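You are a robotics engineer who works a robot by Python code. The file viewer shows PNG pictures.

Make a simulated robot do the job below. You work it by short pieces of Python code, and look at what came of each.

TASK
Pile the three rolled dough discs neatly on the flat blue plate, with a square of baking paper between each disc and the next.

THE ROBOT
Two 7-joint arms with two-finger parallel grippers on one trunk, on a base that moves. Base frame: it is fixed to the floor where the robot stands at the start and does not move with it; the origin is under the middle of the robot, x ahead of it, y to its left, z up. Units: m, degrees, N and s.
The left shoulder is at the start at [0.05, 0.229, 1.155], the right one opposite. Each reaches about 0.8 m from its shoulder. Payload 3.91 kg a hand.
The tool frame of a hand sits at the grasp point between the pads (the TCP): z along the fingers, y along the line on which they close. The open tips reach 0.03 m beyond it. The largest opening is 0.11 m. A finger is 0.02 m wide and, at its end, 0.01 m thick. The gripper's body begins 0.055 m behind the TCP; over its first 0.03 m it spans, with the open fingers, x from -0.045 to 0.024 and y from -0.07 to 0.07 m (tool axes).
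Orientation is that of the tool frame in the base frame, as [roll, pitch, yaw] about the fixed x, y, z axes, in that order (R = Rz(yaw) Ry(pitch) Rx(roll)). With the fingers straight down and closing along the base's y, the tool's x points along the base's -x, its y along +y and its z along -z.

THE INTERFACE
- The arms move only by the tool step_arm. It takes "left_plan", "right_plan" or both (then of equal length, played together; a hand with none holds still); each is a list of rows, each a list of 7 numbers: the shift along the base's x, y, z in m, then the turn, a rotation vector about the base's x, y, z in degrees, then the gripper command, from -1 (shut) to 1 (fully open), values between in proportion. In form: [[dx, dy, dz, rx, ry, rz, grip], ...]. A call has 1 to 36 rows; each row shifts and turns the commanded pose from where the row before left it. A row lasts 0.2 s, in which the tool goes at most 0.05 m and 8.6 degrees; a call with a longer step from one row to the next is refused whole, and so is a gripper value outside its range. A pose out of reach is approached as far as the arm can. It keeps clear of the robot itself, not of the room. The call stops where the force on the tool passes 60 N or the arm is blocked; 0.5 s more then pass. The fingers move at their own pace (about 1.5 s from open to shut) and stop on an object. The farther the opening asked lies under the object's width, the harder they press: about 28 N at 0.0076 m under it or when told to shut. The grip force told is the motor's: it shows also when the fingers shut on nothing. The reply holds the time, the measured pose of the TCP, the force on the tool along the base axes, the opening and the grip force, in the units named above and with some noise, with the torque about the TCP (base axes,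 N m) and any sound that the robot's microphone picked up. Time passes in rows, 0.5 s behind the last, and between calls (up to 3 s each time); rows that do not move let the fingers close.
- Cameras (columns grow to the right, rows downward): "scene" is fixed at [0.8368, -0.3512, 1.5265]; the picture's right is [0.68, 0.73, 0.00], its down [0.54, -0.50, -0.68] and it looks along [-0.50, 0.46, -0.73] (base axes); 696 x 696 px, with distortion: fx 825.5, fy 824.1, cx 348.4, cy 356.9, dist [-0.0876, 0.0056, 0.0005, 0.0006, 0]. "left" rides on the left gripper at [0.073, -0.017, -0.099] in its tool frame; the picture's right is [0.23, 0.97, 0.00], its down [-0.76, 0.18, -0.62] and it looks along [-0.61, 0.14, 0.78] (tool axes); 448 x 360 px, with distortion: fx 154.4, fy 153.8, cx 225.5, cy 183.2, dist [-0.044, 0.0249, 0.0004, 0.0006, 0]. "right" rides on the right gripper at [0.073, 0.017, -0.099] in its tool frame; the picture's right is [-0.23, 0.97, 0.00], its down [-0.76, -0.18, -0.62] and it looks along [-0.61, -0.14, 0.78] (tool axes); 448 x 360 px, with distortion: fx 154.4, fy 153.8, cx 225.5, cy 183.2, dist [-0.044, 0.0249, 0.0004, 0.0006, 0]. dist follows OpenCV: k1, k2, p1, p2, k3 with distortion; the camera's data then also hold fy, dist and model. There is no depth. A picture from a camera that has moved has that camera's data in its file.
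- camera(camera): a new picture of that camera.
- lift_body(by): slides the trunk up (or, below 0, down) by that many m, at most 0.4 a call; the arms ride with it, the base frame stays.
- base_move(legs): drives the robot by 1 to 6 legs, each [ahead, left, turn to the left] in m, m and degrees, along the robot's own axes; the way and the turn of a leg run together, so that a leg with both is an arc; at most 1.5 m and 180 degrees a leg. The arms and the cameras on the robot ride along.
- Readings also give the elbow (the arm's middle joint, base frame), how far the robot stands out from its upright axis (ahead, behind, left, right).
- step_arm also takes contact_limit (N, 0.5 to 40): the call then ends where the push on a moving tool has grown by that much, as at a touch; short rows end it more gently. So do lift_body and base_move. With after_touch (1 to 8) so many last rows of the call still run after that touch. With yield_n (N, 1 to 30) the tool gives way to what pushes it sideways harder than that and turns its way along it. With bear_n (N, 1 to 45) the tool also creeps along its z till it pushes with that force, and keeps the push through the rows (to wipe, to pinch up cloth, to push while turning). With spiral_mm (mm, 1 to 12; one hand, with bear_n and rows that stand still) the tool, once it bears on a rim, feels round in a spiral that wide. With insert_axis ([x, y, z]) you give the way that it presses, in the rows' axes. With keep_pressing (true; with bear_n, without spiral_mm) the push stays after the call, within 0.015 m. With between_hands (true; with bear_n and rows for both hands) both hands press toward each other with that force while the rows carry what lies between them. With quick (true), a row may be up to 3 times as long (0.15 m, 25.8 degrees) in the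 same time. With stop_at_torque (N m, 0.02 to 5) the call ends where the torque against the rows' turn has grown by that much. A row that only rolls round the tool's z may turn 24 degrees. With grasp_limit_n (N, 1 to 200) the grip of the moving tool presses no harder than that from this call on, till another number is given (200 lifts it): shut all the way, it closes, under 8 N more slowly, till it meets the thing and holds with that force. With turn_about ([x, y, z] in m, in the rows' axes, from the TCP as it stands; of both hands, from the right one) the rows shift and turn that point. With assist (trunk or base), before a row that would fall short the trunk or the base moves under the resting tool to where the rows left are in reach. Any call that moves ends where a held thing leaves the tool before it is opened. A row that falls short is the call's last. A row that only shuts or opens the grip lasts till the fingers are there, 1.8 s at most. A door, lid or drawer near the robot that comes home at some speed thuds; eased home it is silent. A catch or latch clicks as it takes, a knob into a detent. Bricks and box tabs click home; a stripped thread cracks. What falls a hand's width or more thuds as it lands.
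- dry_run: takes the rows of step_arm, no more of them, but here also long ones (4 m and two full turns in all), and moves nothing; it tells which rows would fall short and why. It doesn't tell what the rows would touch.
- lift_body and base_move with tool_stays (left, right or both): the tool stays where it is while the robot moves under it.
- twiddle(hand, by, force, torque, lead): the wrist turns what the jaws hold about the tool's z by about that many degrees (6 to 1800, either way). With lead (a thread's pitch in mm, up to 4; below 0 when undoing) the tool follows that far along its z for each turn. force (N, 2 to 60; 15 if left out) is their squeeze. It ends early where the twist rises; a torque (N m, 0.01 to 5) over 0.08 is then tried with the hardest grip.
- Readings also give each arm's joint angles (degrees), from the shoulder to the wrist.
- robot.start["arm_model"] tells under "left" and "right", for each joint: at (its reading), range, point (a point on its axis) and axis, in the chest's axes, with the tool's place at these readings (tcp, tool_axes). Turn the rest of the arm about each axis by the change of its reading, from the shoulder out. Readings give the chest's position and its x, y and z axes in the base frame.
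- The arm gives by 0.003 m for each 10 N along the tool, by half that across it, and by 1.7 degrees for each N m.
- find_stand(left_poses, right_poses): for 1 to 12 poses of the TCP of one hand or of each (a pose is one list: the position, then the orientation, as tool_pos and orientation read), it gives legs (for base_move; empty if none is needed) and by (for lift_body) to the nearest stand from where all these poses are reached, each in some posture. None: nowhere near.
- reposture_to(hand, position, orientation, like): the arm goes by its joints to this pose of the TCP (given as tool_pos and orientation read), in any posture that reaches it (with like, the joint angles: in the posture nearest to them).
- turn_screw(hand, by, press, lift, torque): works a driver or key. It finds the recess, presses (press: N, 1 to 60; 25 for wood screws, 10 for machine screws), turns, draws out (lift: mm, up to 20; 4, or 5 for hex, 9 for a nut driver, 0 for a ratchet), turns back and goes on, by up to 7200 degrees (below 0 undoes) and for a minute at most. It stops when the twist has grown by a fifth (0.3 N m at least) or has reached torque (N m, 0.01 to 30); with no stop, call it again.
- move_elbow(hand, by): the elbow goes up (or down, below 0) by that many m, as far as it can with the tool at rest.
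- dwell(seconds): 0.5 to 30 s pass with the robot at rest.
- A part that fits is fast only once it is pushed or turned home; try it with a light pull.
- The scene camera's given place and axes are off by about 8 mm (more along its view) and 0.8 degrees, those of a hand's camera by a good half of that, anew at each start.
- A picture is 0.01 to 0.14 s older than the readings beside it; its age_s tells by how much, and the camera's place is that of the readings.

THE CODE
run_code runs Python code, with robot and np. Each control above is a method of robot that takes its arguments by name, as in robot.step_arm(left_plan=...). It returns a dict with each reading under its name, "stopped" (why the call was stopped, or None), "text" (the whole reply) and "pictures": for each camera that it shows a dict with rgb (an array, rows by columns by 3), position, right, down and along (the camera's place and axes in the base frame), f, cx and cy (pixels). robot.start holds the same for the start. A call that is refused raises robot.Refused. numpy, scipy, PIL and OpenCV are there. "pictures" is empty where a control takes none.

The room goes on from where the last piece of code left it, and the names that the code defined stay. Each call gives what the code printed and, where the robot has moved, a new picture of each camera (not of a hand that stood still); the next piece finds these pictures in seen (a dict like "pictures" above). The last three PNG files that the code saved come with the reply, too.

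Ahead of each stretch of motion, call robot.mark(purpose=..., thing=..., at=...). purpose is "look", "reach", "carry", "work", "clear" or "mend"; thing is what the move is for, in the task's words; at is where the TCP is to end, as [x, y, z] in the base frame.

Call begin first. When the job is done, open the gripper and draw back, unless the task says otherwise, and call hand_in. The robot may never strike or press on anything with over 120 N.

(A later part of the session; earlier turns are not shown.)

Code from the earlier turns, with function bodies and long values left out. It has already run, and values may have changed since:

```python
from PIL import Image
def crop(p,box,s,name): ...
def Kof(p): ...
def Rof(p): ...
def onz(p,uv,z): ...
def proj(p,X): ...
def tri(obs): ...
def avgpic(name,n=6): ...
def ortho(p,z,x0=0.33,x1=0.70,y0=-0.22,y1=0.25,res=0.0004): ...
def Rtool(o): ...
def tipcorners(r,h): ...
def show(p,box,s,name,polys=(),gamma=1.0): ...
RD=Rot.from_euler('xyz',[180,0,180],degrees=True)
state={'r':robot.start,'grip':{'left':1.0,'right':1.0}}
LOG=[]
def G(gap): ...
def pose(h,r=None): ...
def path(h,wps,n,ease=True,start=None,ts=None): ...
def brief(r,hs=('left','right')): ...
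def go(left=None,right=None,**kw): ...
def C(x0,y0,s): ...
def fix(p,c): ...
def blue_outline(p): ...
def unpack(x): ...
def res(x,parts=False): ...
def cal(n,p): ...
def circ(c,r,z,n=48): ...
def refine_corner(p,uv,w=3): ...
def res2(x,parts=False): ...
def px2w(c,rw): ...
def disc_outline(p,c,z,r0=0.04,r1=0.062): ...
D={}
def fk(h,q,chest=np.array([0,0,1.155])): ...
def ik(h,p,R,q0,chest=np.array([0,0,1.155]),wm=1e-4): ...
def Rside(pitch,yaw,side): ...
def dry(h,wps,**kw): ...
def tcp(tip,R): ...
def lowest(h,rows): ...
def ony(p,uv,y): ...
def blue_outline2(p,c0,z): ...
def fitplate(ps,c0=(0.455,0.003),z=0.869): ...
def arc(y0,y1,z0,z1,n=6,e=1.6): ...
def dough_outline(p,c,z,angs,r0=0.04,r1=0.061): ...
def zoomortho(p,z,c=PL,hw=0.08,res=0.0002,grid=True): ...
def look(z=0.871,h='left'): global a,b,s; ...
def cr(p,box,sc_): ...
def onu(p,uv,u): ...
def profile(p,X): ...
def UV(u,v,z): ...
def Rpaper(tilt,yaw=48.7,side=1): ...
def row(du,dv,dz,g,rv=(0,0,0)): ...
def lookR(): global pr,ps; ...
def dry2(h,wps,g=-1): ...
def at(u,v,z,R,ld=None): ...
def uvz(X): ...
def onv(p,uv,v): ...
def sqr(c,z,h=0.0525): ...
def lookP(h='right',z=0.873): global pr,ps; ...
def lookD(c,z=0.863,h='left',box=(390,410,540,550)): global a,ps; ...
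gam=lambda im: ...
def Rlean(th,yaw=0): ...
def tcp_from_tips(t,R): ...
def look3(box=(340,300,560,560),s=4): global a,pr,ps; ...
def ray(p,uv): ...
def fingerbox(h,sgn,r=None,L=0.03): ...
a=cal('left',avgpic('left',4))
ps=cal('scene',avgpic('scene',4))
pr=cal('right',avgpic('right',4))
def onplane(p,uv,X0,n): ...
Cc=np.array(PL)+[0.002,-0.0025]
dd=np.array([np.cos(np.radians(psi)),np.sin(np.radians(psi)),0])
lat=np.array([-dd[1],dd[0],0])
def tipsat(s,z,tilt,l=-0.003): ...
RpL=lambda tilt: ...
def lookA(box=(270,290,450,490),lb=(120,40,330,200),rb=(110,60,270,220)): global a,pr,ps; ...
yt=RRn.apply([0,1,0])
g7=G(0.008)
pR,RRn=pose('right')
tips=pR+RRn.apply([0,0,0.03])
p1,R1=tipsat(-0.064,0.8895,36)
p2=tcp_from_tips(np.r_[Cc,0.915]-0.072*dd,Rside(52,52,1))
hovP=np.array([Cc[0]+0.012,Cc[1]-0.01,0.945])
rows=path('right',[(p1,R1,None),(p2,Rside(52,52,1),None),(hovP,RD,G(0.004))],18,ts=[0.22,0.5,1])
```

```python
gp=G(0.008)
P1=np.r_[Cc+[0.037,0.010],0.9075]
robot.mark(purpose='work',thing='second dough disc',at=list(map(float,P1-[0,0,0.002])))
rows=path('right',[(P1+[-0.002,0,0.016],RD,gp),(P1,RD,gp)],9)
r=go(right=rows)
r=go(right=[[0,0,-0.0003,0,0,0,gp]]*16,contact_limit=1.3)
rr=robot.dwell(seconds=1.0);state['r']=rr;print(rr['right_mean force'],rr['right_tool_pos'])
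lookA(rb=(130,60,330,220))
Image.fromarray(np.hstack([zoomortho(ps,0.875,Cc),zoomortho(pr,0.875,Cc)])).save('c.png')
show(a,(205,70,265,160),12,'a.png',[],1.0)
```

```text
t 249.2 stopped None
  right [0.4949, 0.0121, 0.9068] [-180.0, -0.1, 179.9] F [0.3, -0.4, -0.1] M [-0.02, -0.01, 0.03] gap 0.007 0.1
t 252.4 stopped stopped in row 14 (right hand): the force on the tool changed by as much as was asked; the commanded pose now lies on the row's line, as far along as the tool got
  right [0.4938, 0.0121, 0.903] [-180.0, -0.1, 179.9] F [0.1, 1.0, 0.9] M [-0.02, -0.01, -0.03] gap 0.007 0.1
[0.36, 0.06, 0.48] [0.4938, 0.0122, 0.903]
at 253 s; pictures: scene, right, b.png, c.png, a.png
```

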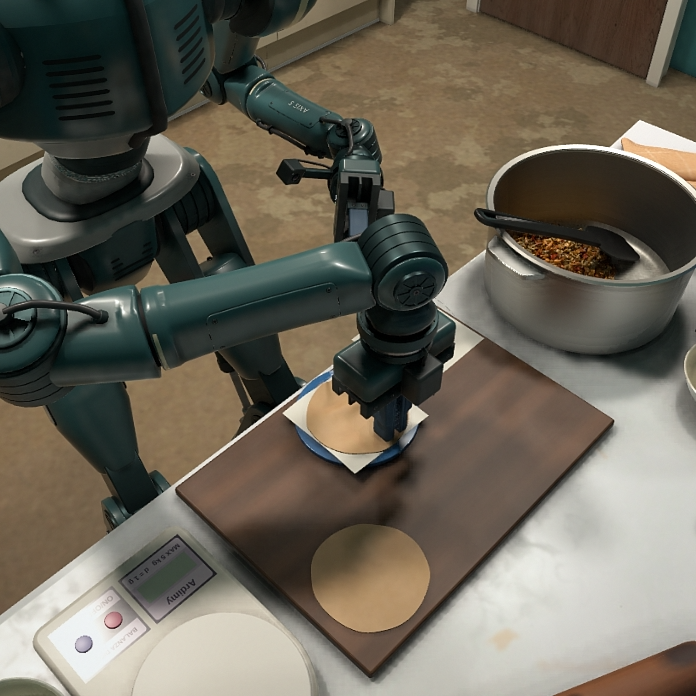

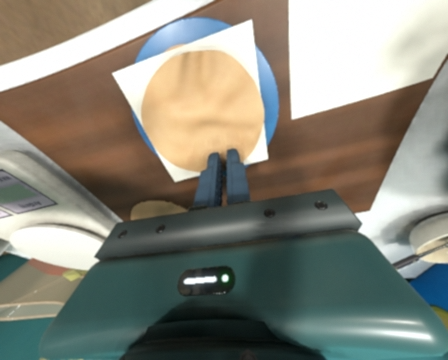

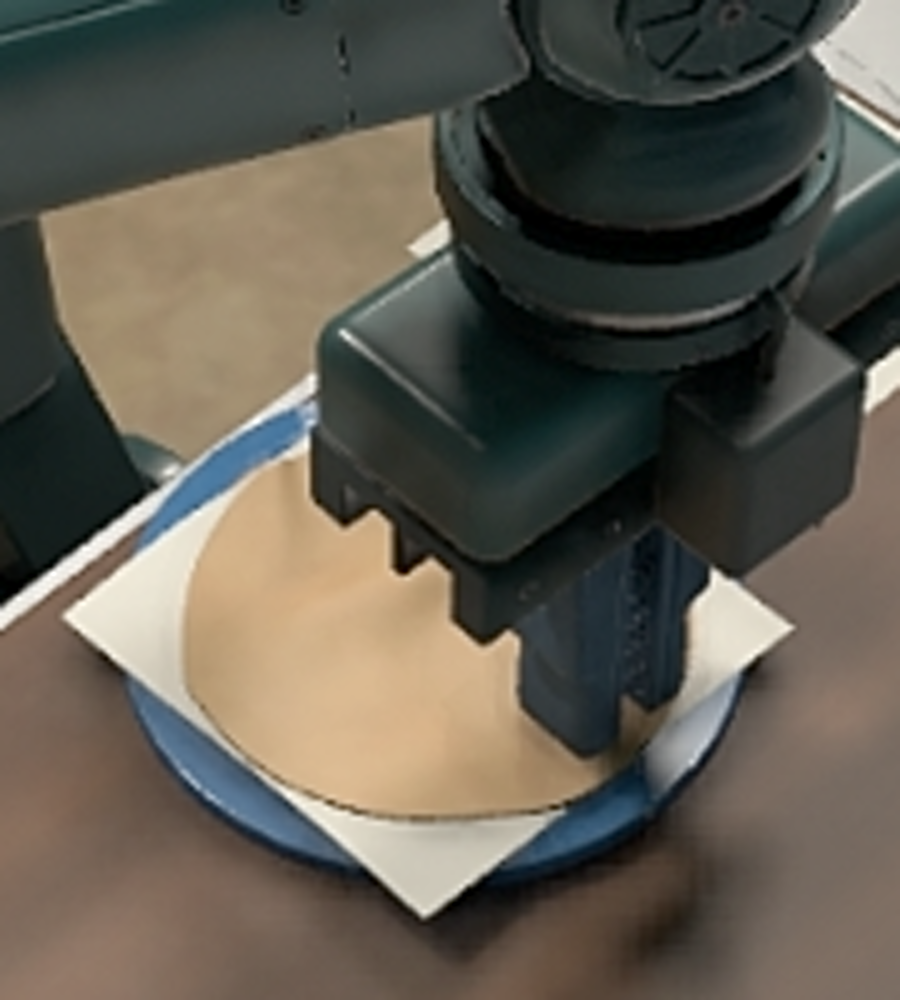

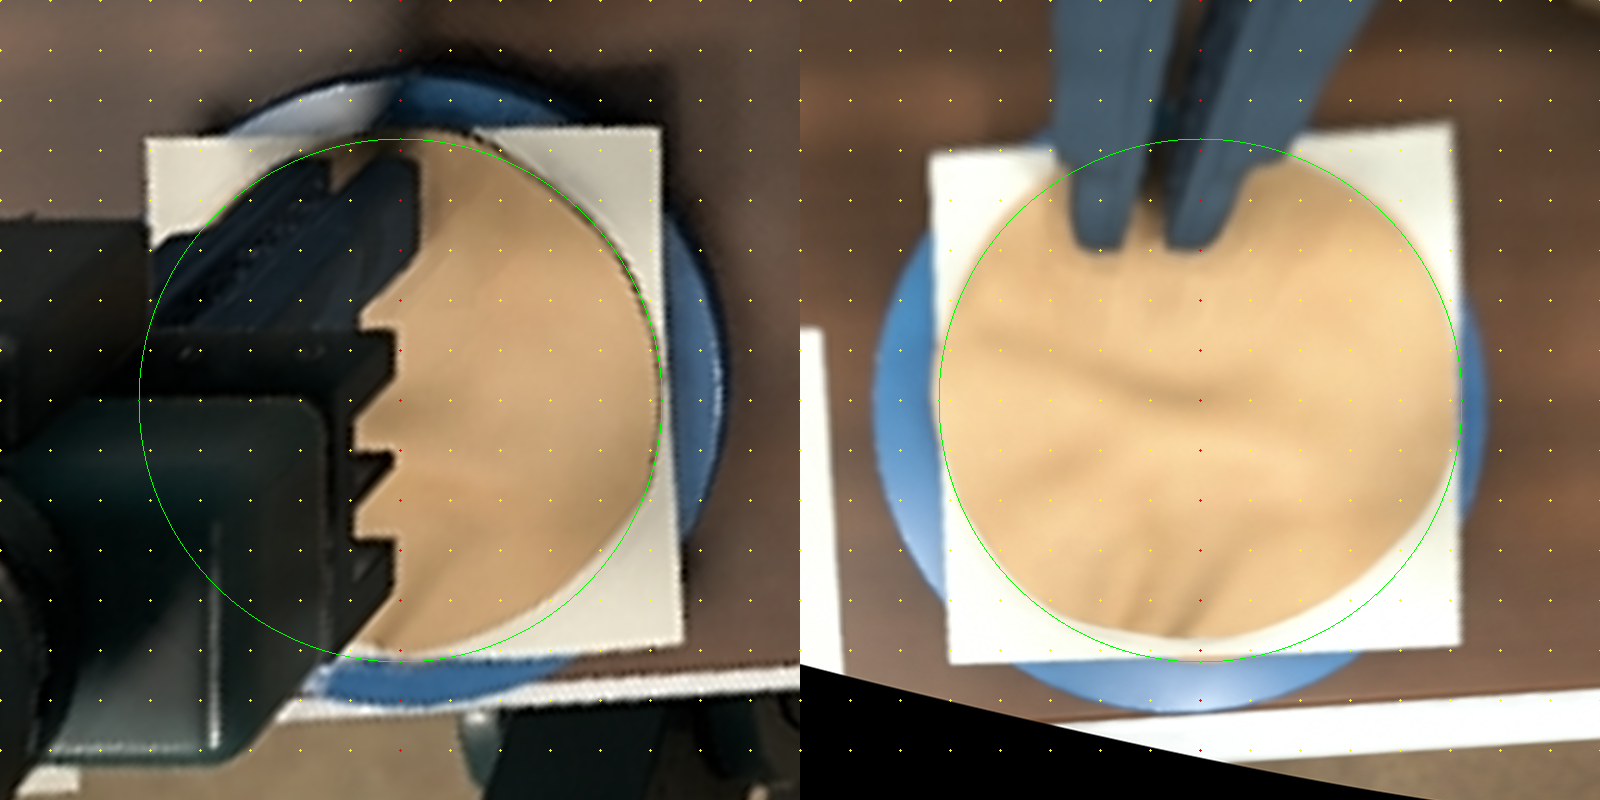

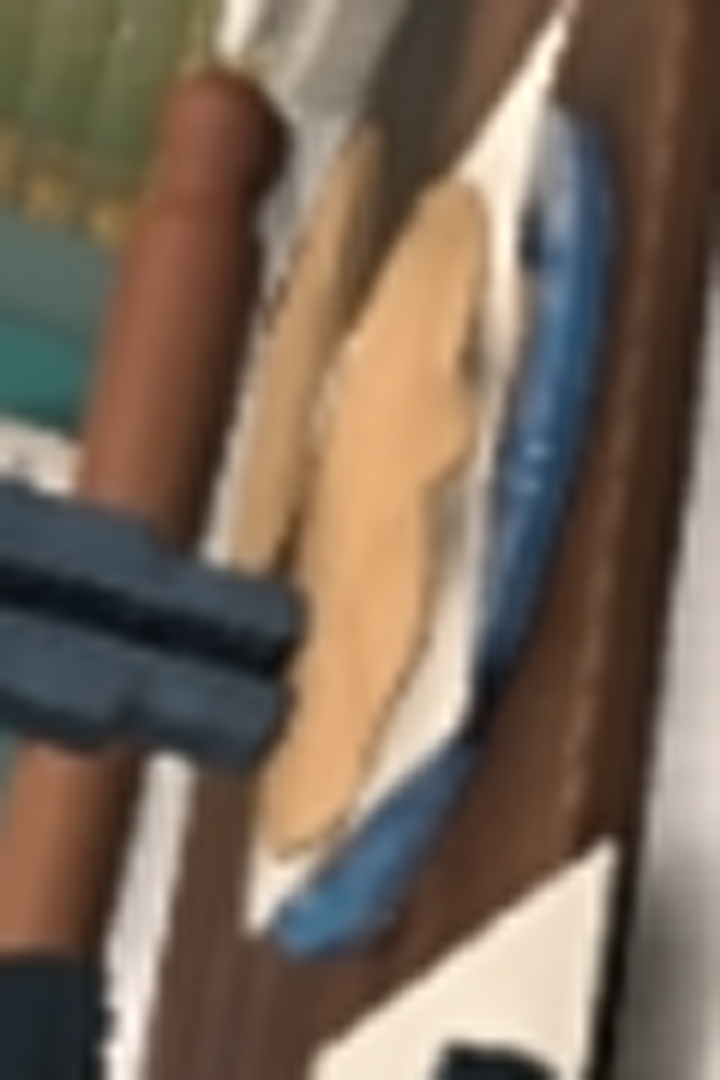

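```python
def pat(dx,dy,zc=0.9035,h='right',lift=0.010,g_=None,n=9,hold=0.6,R=None):
    g_=gp if g_ is None else g_;R=RD if R is None else R
    p,_=pose(h);T=np.r_[Cc+[dx,dy],zc+0.0015]
    robot.mark(purpose='work',thing=THING,at=list(map(float,T-[0,0,0.0015])))
    d=T-p;d[2]=0
    rows=path(h,[(p+0.03*d+[0,0,lift*0.7],None,g_),(p+0.5*d+[0,0,lift*1.2],R,g_),(T-0.03*d+[0,0,lift*0.7],R,g_),(T,R,g_)],n,ts=[0.2,0.5,0.75,1])
    go(**{h:rows})
    r=go(**{h:[[0,0,-0.0004,0,0,0,g_]]*8},contact_limit=1.3)
    rr=robot.dwell(seconds=hold);state['r']=rr;print(rr[h+'_mean force'],rr[h+'_tool_pos'])
def lookF():
    global a,ps,pr
    a=cal('left',avgpic('left',3));ps=cal('scene',avgpic('scene',3));pr=cal('right',avgpic('right',3))
    show(a,(205,70,265,160),12,'a.png',[],1.0);show(ps,(270,330,450,490),6,'b.png',[],0.8)
    Image.fromarray(np.hstack([zoomortho(ps,0.875,Cc),zoomortho(pr,0.875,Cc)])).save('c.png')
THING='second dough disc'
pat(-0.035,0.005)
lookF()
```

```text
t 255.7 stopped None
  right [0.4222, 0.0059, 0.9059] [-180.0, -0.1, 179.9] F [0.0, -0.3, -0.3] M [0.01, 0.02, -0.01] gap 0.007 0.1
t 257.8 stopped stopped in row 8 (right hand): the force on the tool changed by as much as was asked; the commanded pose now lies on the row's line, as far along as the tool got
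  right [0.4214, 0.0059, 0.9037] [-180.0, -0.1, 179.9] F [-1.0, 0.1, 0.6] M [0.01, -0.01, -0.01] gap 0.007 0.2
[0.02, 0.34, 0.26] [0.4213, 0.0061, 0.9038]
at 258 s; pictures: scene, right, a.png, b.png, c.png
```

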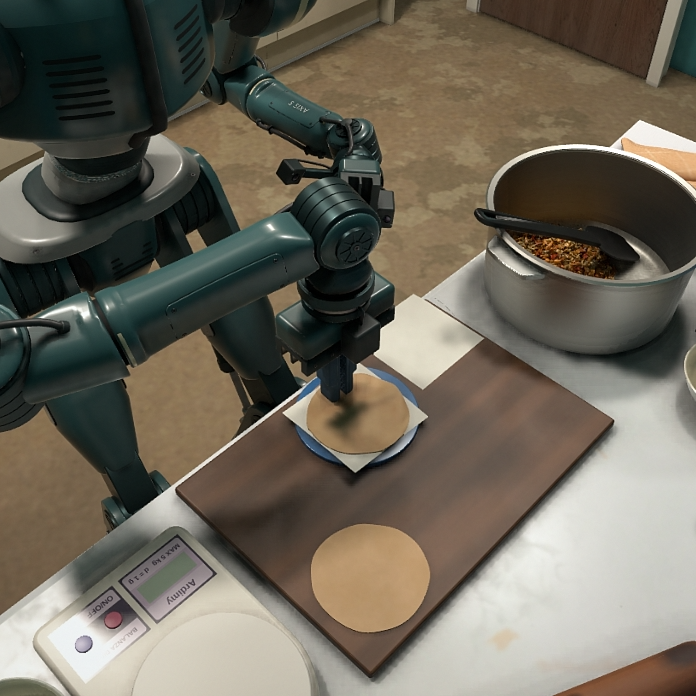

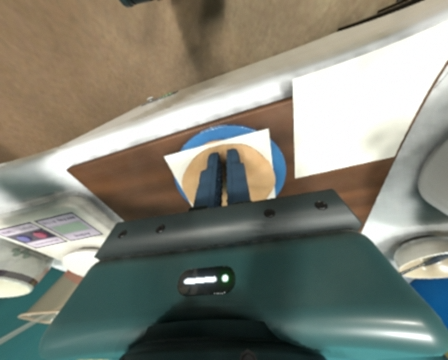

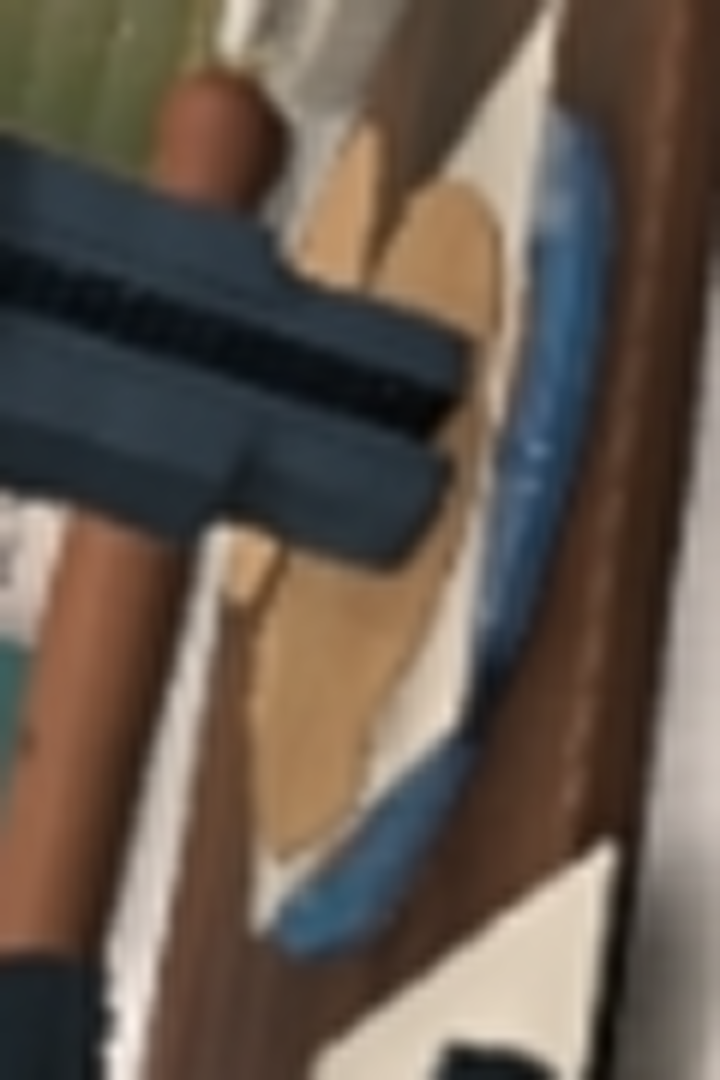

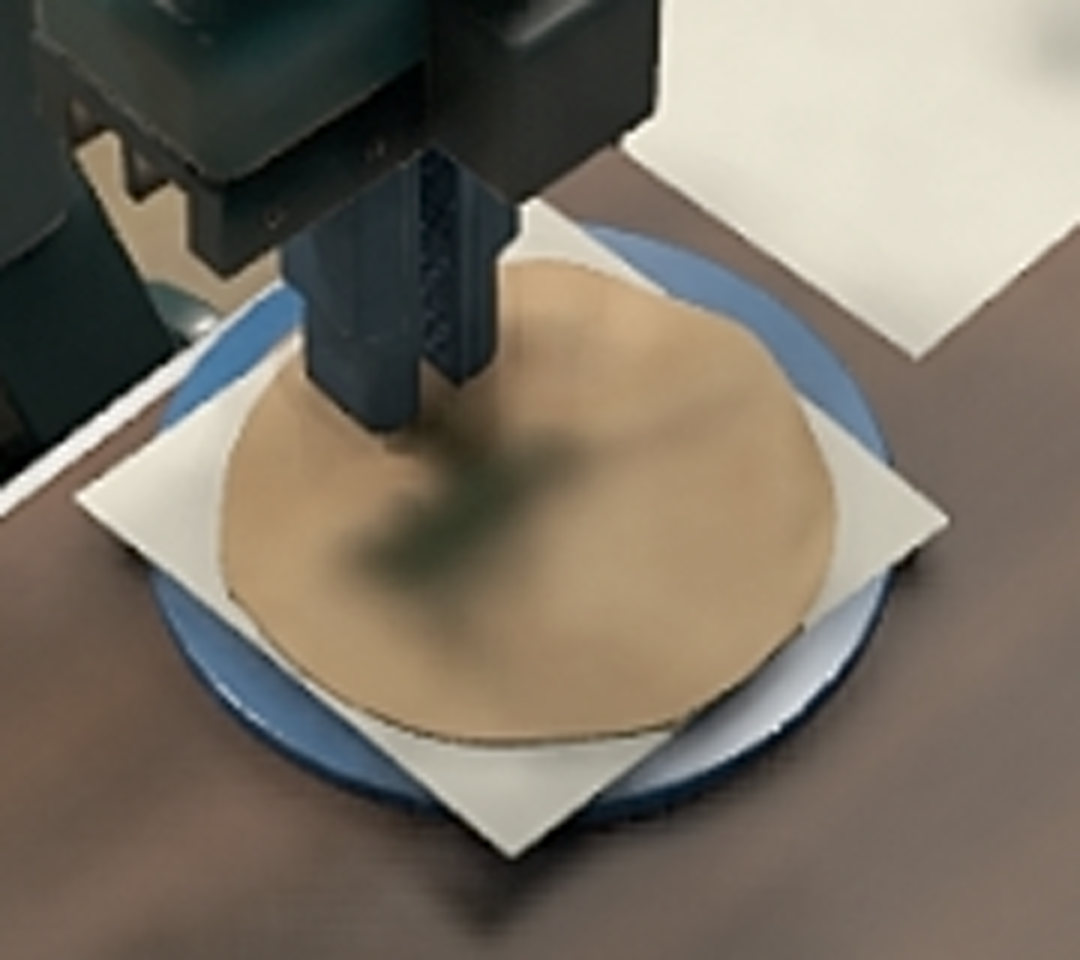

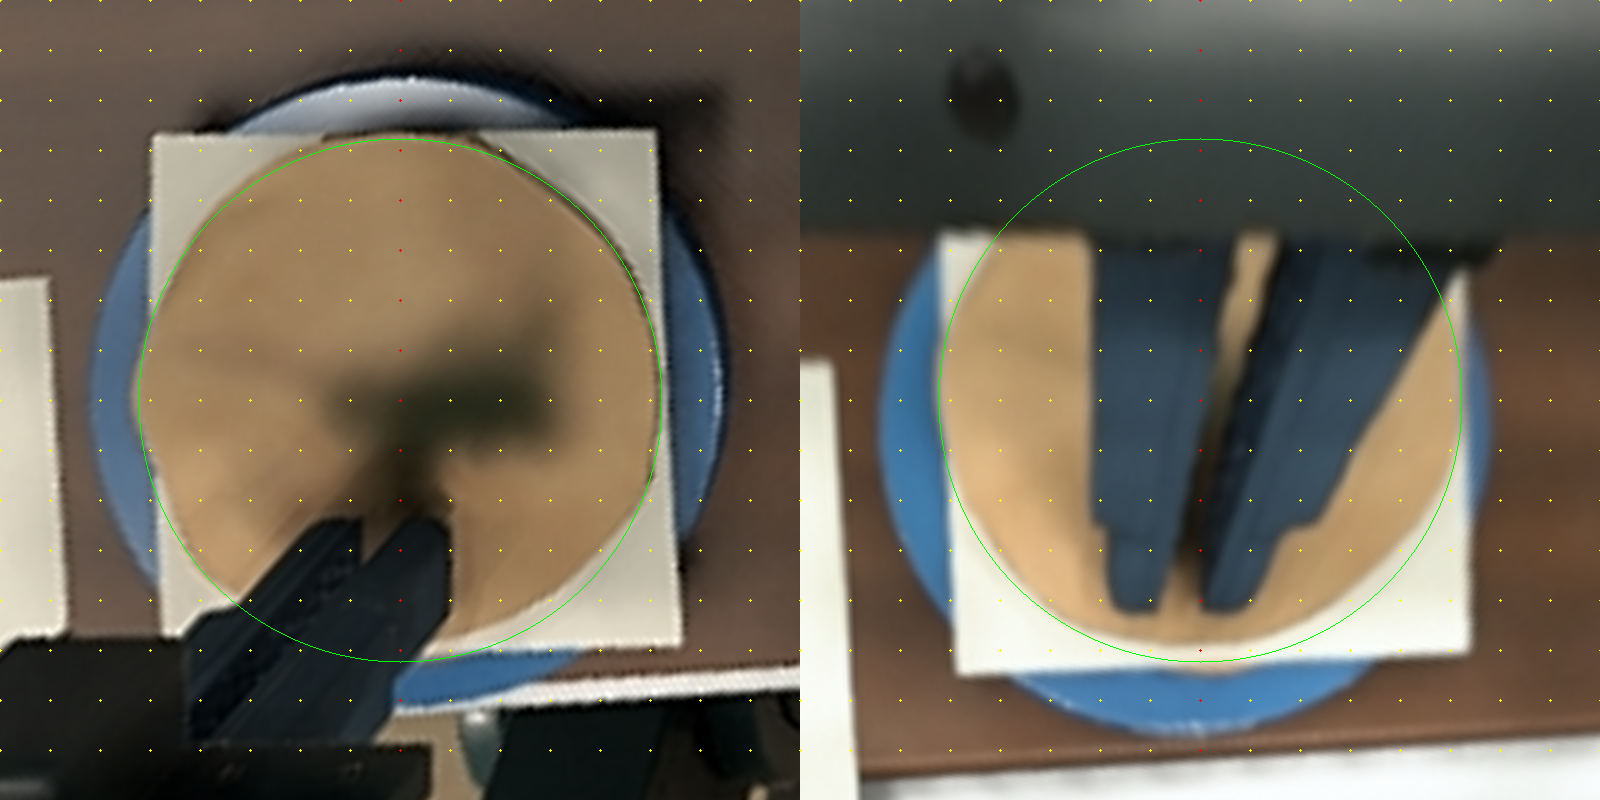

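```python
pat(-0.002,0.012,g_=G(0.016),n=7,hold=0.5)
D3=np.array(D['R']);print(D3)
hov3=np.array([D3[0]-0.004,D3[1]-0.022,0.935])
p,_=pose('right')
robot.mark(purpose='reach',thing='third dough disc',at=list(map(float,np.r_[D3+[0,-0.025],0.893])))
rows=path('right',[(p+[0.001,-0.001,0.012],None,None),(p+[0.045,-0.045,0.04],None,G(0.025)),(hov3,RD,G(0.036))],12,ts=[0.18,0.5,1])
r=go(right=rows)
lookF()
```

```text
t 260.1 stopped None
  right [0.4563, 0.0136, 0.9036] [-180.0, -0.1, 179.9] F [0.3, -0.1, -0.5] M [-0.04, -0.02, 0.03] gap 0.0157 0.1
t 261.7 stopped stopped in row 5 (right hand): the force on the tool changed by as much as was asked; the commanded pose now lies on the row's line, as far along as the tool got
  right [0.4546, 0.012, 0.9032] [-180.0, -0.1, 179.9] F [-0.2, -0.3, 1.4] M [-0.02, -0.02, 0.01] gap 0.0157 0.2
[-0.37, 0.08, 0.53] [0.4546, 0.012, 0.9033]
[ 0.5934 -0.1076]
t 265.3 stopped None
  right [0.5902, -0.1278, 0.9366] [180.0, -0.1, -179.7] F [0.6, 0.6, 0.5] M [-0.03, 0.0, 0.01] gap 0.036 0.1
at 265 s; pictures: scene, right, a.png, b.png, c.png
```

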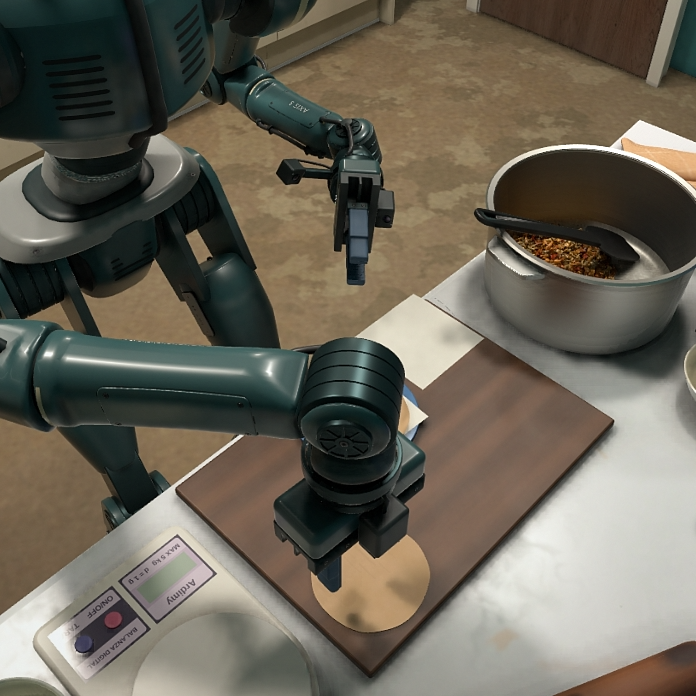

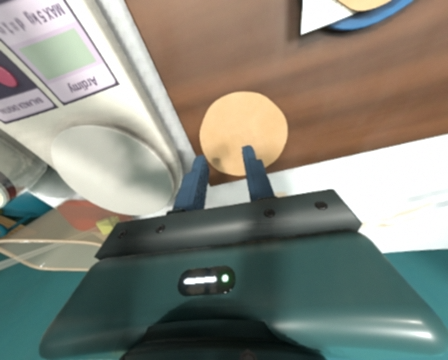

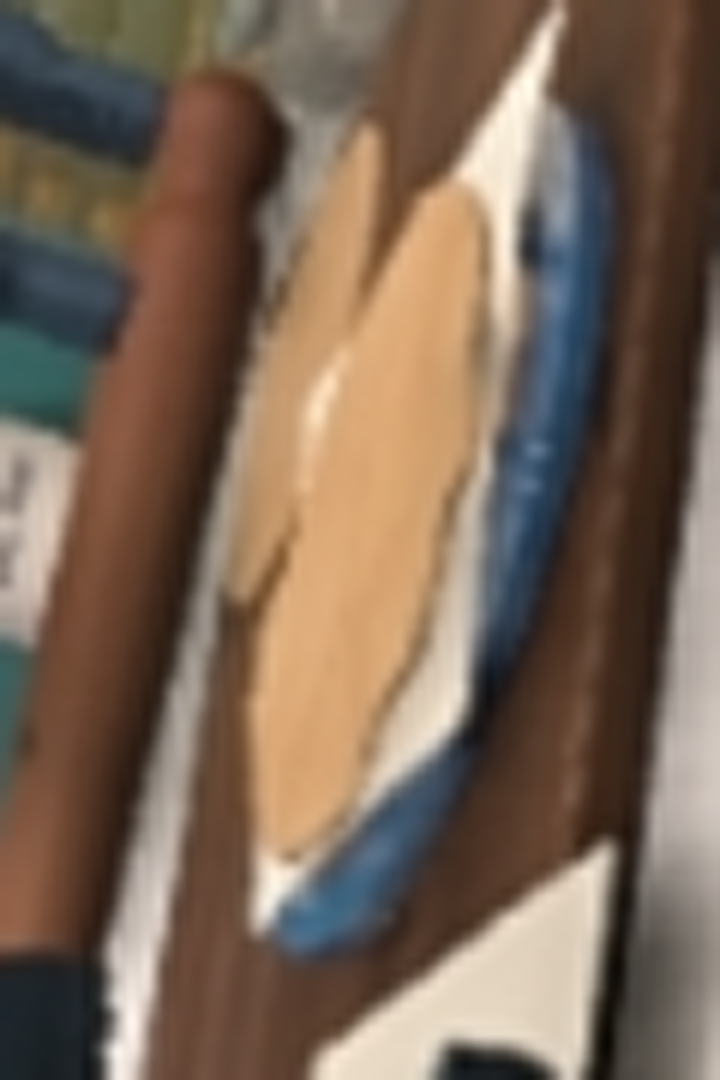

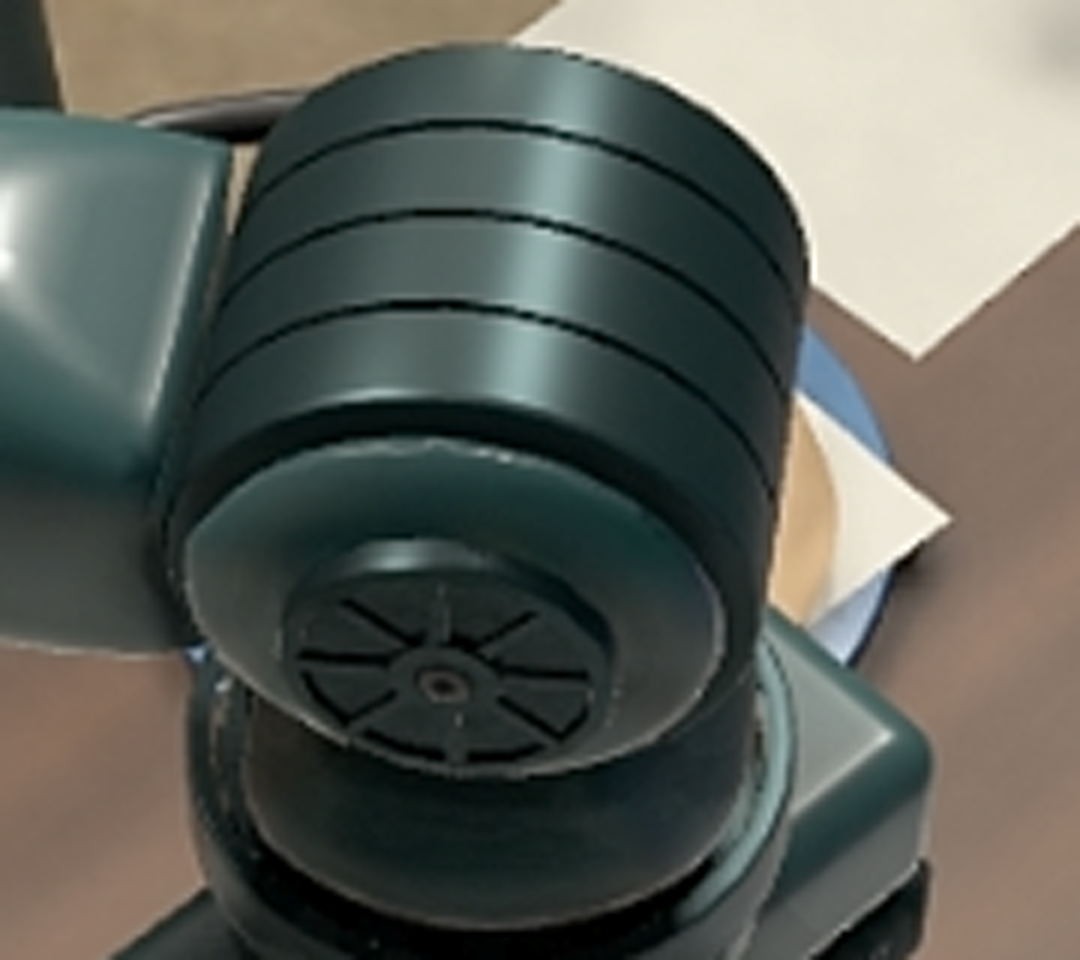

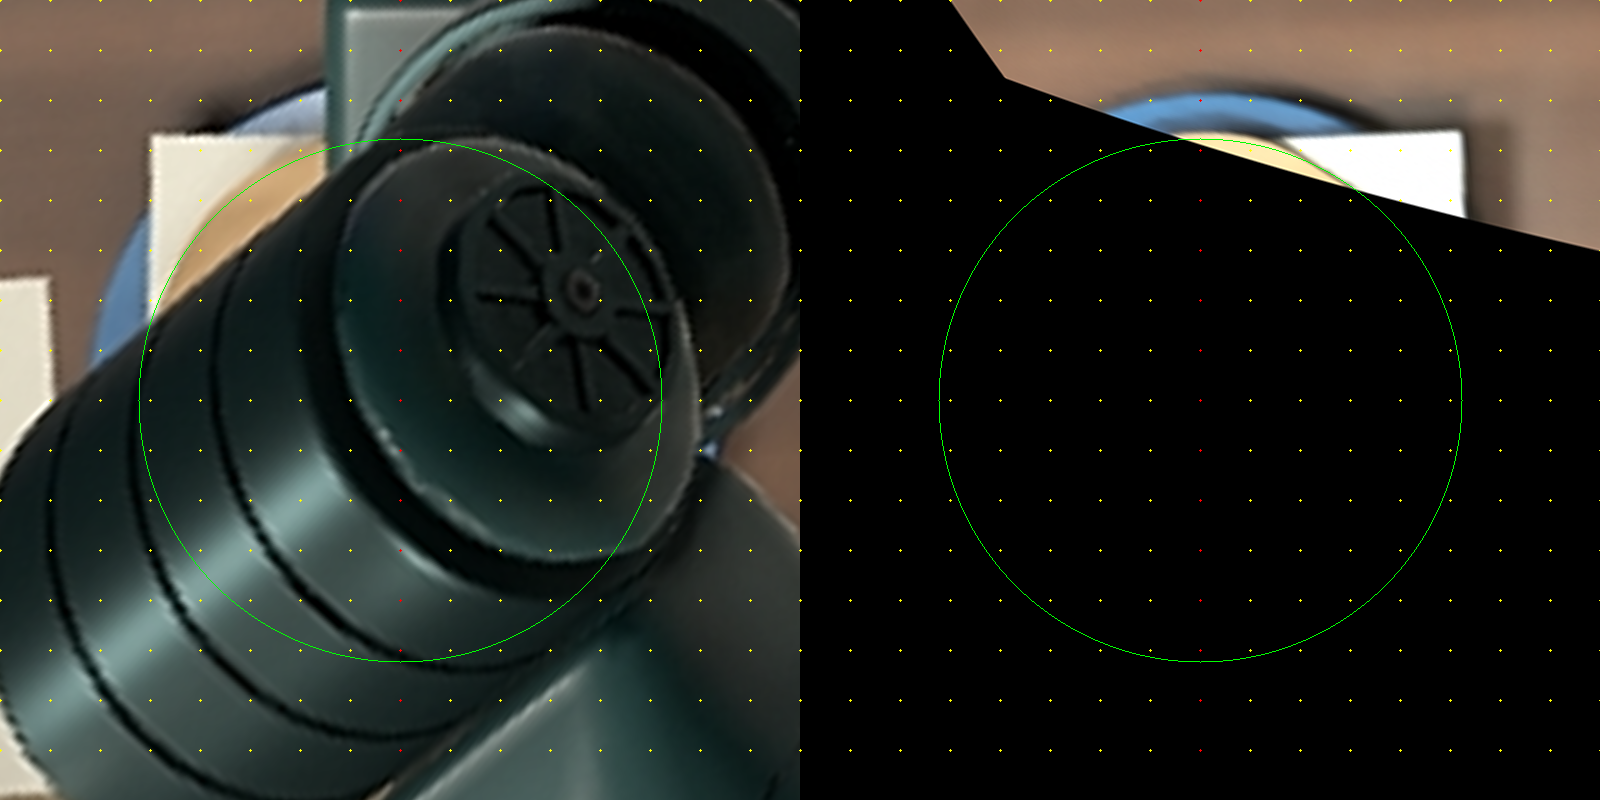

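```python
for r_ in LOG:
    if (30<r_['time_s']<50 or 88<r_['time_s']<125) and r_['left_tool_pos'][2]<0.96:
        print(r_['time_s'],r_['left_tool_pos'],r_['left_ft_force'],r_.get('left_mean force'),r_['left_finger_gap'],r_['left_finger_force'],(r_['stopped'] or '')[:60], [l for l in r_['text'].split('\n') if not l.startswith(('left','right','time','trunk','robot','stands','chest'))])
```

```text
38.7 [0.4515, -0.0066, 0.9035] [0.1, -0.2, 0.4] None 0.0057 2.4  []
40.5 [0.4552, -0.0079, 0.9022] [-0.3, 0.4, 1.5] None 0.0057 3.0 stopped in row 6 (left hand): the force on the tool changed  ["stopped in row 6 (left hand): the force on the tool changed by as much as was asked; the commanded pose now lies on the row's line, as far along as the tool got"]
42.0 [0.455, -0.0202, 0.9022] [0.1, 0.1, 0.5] None 0.032 0.0  []
43.2 [0.4537, -0.0124, 0.9032] [0.6, 1.2, 0.2] None 0.0222 0.1  []
44.8 [0.4539, -0.013, 0.9022] [-0.6, 0.3, 0.2] None 0.0222 0.0 stopped in row 6 (left hand): the force on the tool changed  ["stopped in row 6 (left hand): the force on the tool changed by as much as was asked; the commanded pose now lies on the row's line, as far along as the tool got"]
46.6 [0.4539, -0.0193, 0.9016] [-0.4, 1.6, 3.0] None 0.0356 0.0  []
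47.5 [0.463, -0.0183, 0.9109] [-0.5, -0.1, -0.1] None 0.0362 0.1  []
88.4 [0.5783, 0.0448, 0.9445] [0.0, -0.1, 0.4] None 0.0359 0.1  []
90.8 [0.5853, 0.0362, 0.8967] [0.8, -0.1, 0.0] None 0.0359 0.0  []
93.4 [0.585, 0.0366, 0.8923] [-0.3, 1.0, -1.2] None 0.0359 0.1 stopped in row 10 (left hand): the force on the tool changed ["stopped in row 10 (left hand): the force on the tool changed by as much as was asked; the commanded pose now lies on the row's line, as far along as the tool got"]
96.2 [0.5858, 0.0351, 0.8932] [0.2, 0.7, 2.5] [-0.04, -0.01, 3.82] 0.0053 0.3  []
97.8 [0.5859, 0.0354, 0.8932] [0.0, 0.9, 2.7] [0.1, 0.45, 2.7] 0.0185 0.2  []
99.0 [0.5858, 0.0355, 0.8932] [0.5, 0.2, 3.2] [-0.1, 0.4, 3.06] 0.0283 0.0  []
100.0 [0.5859, 0.0368, 0.9065] [0.1, 0.2, 0.4] None 0.0282 0.0  []
103.8 [0.586, 0.0368, 0.9064] [-0.9, 0.9, 0.3] [-0.15, 0.05, -0.03] 0.0324 0.0  []
104.6 [0.586, 0.0368, 0.9064] [-0.2, 1.0, 0.4] [0.06, -0.05, -0.05] 0.0373 0.0  []
at 265 s; pictures: none, as the robot has not moved
```

```python
uc,vc=0.406,-0.1525
for dz in (0,0.05,0.1):
  for phi in (0,10,20,30,40):
    R=Rside(5,phi+3.7,1);d=R.apply([0,0,1]);dh=np.array([np.cos(np.radians(phi+3.7)),np.sin(np.radians(phi+3.7)),0])
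    c=UV(uc,vc,0)
    z=np.array([0,0,1.]);o=dz*z
    w=[(UV(uc,vc,0.8925)+o,RD),(UV(uc,vc,0.93)+o,RD),(tcp_from_tips(c-0.07*dh+0.92*z,Rside(45,45,1))+o,Rside(45,45,1)),(tcp_from_tips(c-0.07*dh+0.87*z,R)+o,R),(tcp_from_tips(c-0.045*dh+0.86*z,R)+o,R),(tcp_from_tips(c-0.033*dh+0.864*z,R)+o,R),(tcp_from_tips(c+0.95*z,R)+o,R)]
    print(dz,phi,dry2('right',w)[:200])
```

```text
0 0 right hand would fall short: row 3, 4, 5, 6, 7 (row 3: joint 4 at its end (1 is at the shoulder); short by 0.014 m and 10.0 degrees; another posture of the arm reaches the last pose; with assist the r
0 10 right hand would fall short: row 3, 4, 5, 6, 7 (row 3: joint 4 at its end (1 is at the shoulder); short by 0.014 m and 9.0 degrees; another posture of the arm reaches the last pose; with assist the ro
0 20 right hand would fall short: row 3, 4 (row 3: joint 4 at its end (1 is at the shoulder); short by 0.011 m and 7.0 degrees; another posture of the arm reaches the last pose; with assist the robot looks
0 30 right hand would fall short: row 3, 4 (row 3: joint 4 at its end (1 is at the shoulder); short by 0.007 m and 4.0 degrees; another posture of the arm reaches the last pose; with assist the robot looks
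0 40 every row is in reach
0.05 0 right hand would fall short: row 3, 4, 5, 6, 7 (row 3: joint 4 at its end (1 is at the shoulder); short by 0.019 m and 13.0 degrees; the last pose is in reach with the trunk moved by 0.05 m; with assi
0.05 10 right hand would fall short: row 3, 4, 5, 6, 7 (row 3: joint 4 at its end (1 is at the shoulder); short by 0.019 m and 13.0 degrees; the last pose is in reach with the trunk moved by 0.05 m; with assi
0.05 20 right hand would fall short: row 3, 4, 5, 6, 7 (row 3: joint 4 at its end (1 is at the shoulder); short by 0.017 m and 11.0 degrees; the last pose is in reach with the trunk moved by 0.05 m; with assi
0.05 30 right hand would fall short: row 3, 4, 5, 6, 7 (row 3: joint 4 at its end (1 is at the shoulder); short by 0.014 m and 9.0 degrees; another posture of the arm reaches the last pose; with assist the ro
0.05 40 right hand would fall short: row 3, 4 (row 3: joint 4 at its end (1 is at the shoulder); short by 0.009 m and 5.0 degrees; another posture of the arm reaches the last pose; with assist the robot looks
0.1 0 right hand would fall short: row 3, 4, 5, 6, 7 (row 3: joint 4 at its end (1 is at the shoulder); short by 0.018 m and 13.0 degrees; the last pose is in reach with the trunk moved by 0.1 m; with assis
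0.1 10 right hand would fall short: row 3, 4, 5, 6, 7 (row 3: joint 4 at its end (1 is at the shoulder); short by 0.018 m and 12.0 degrees; the last pose is in reach with the trunk moved by 0.1 m; with assis
0.1 20 right hand would fall short: row 3, 4, 5, 6, 7 (row 3: joint 4 at its end (1 is at the shoulder); short by 0.016 m and 11.0 degrees; the last pose is in reach with the trunk moved by 0.1 m; with assis
0.1 30 right hand would fall short: row 3, 4, 5, 6, 7 (row 3: joint 4 at its end (1 is at the shoulder); short by 0.013 m and 9.0 degrees; the last pose is in reach with the trunk moved by 0.05 m; with assis
0.1 40 right hand would fall short: row 3, 4, 5, 6, 7 (row 3: joint 4 at its end (1 is at the shoulder); short by 0.009 m and 6.0 degrees; another posture of the arm reaches the last pose; with assist the ro
at 265 s; pictures: scene
```

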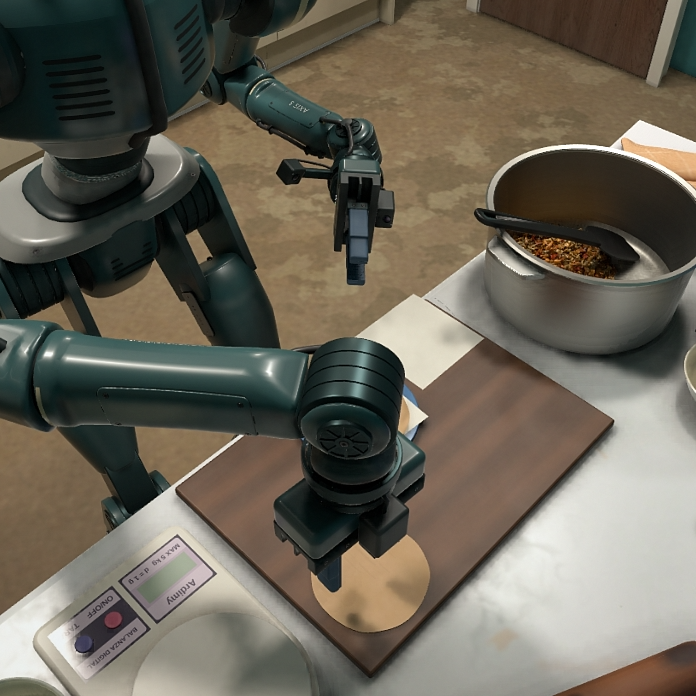

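```python
import re
for dz in (0,-0.03):
  for phi in (5,10,15,20,25,30):
    R=Rside(5,phi+3.7,1);dh=np.array([np.cos(np.radians(phi+3.7)),np.sin(np.radians(phi+3.7)),0])
    c=UV(uc,vc,0);o=dz*z
    w=[(UV(uc,vc,0.8925)+o,RD),(UV(uc,vc,0.91)+o,RD),(tcp_from_tips(c+0.90*z,Rside(50,60,1))+o,Rside(50,60,1)),(tcp_from_tips(c-0.05*dh+0.895*z,Rside(15,45,1))+o,Rside(15,45,1)),(tcp_from_tips(c-0.06*dh+0.86*z,R)+o,R),(tcp_from_tips(c-0.042*dh+0.858*z,R)+o,R),(tcp_from_tips(c-0.033*dh+0.864*z,R)+o,R),(tcp_from_tips(c+0.02*dh+0.95*z,Rside(5,40,1))+o,Rside(5,40,1))]
    print(dz,phi,dry2('right',w)[:160])
```

```text
0 5 right hand would fall short: row 5, 6, 7 (row 5: the arm would meet the robot's body; short by 0.007 m and 6.0 degrees; another posture of the arm reaches the l
0 10 every row is in reach
0 15 every row is in reach
0 20 every row is in reach
0 25 every row is in reach
0 30 every row is in reach
-0.03 5 right hand would fall short: row 5, 6, 7 (row 5: the arm would meet the robot's body; short by 0.007 m and 6.0 degrees; another posture of the arm reaches the l
-0.03 10 every row is in reach
-0.03 15 every row is in reach
-0.03 20 every row is in reach
-0.03 25 every row is in reach
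-0.03 30 every row is in reach
at 265 s; pictures: scene
```

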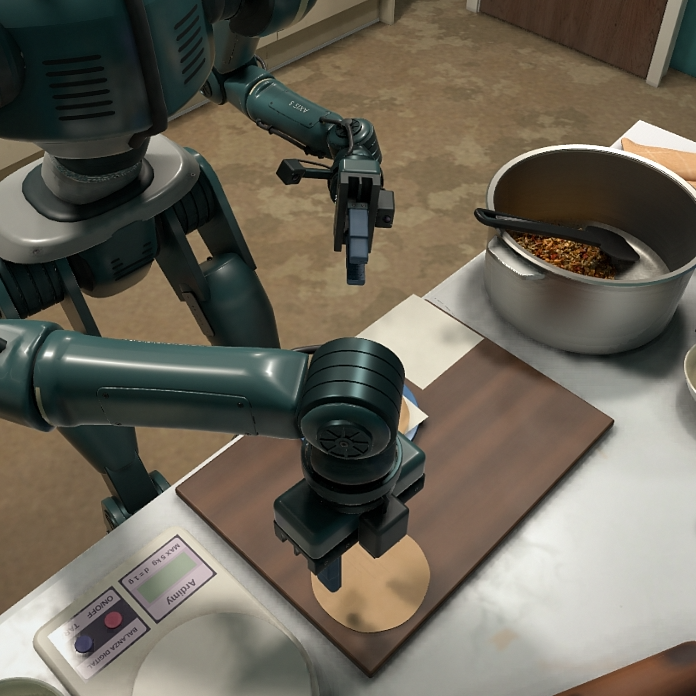

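```python
pr=cal('right',avgpic('right',4));ps=cal('scene',avgpic('scene',3))
Image.fromarray(np.hstack([zoomortho(ps,0.863,D3),zoomortho(pr,0.863,D3)])).save('a.png')
THING='third dough disc';g20=G(0.020)
T=np.r_[D3+[-0.001,0],0.8945]
robot.mark(purpose='reach',thing=THING,at=list(map(float,T-[0,0,0.002])))
rows=path('right',[(T+[0,0,0.012],RD,g20),(T,RD,g20)],9)
r=go(right=rows)
r=go(right=[[0,0,-0.0003,0,0,0,g20]]*12,contact_limit=1.3)
rr=robot.dwell(seconds=0.6);state['r']=rr;print(rr['right_mean force'],rr['right_tool_pos'])
pr=cal('right',avgpic('right',3));ps=cal('scene',avgpic('scene',2))
Image.fromarray(np.hstack([zoomortho(ps,0.863,D3),zoomortho(pr,0.863,D3)])).save('b.png')
```

```text
t 267.7 stopped None
  right [0.5929, -0.1089, 0.8938] [-179.9, 0.0, -179.9] F [-0.6, -0.5, 2.3] M [0.03, 0.01, 0.04] gap 0.0179 0.4
t 269.0 stopped stopped in row 4 (right hand): the force on the tool changed by as much as was asked; the commanded pose now lies on the row's line, as far along as the tool got
  right [0.5924, -0.1094, 0.8935] [-179.9, 0.1, 180.0] F [0.3, 0.9, 0.3] M [0.0, 0.02, 0.02] gap 0.0202 0.4
[-0.06, 0.41, 0.73] [0.5925, -0.1095, 0.8935]
at 270 s; pictures: scene, right, a.png, b.png
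```

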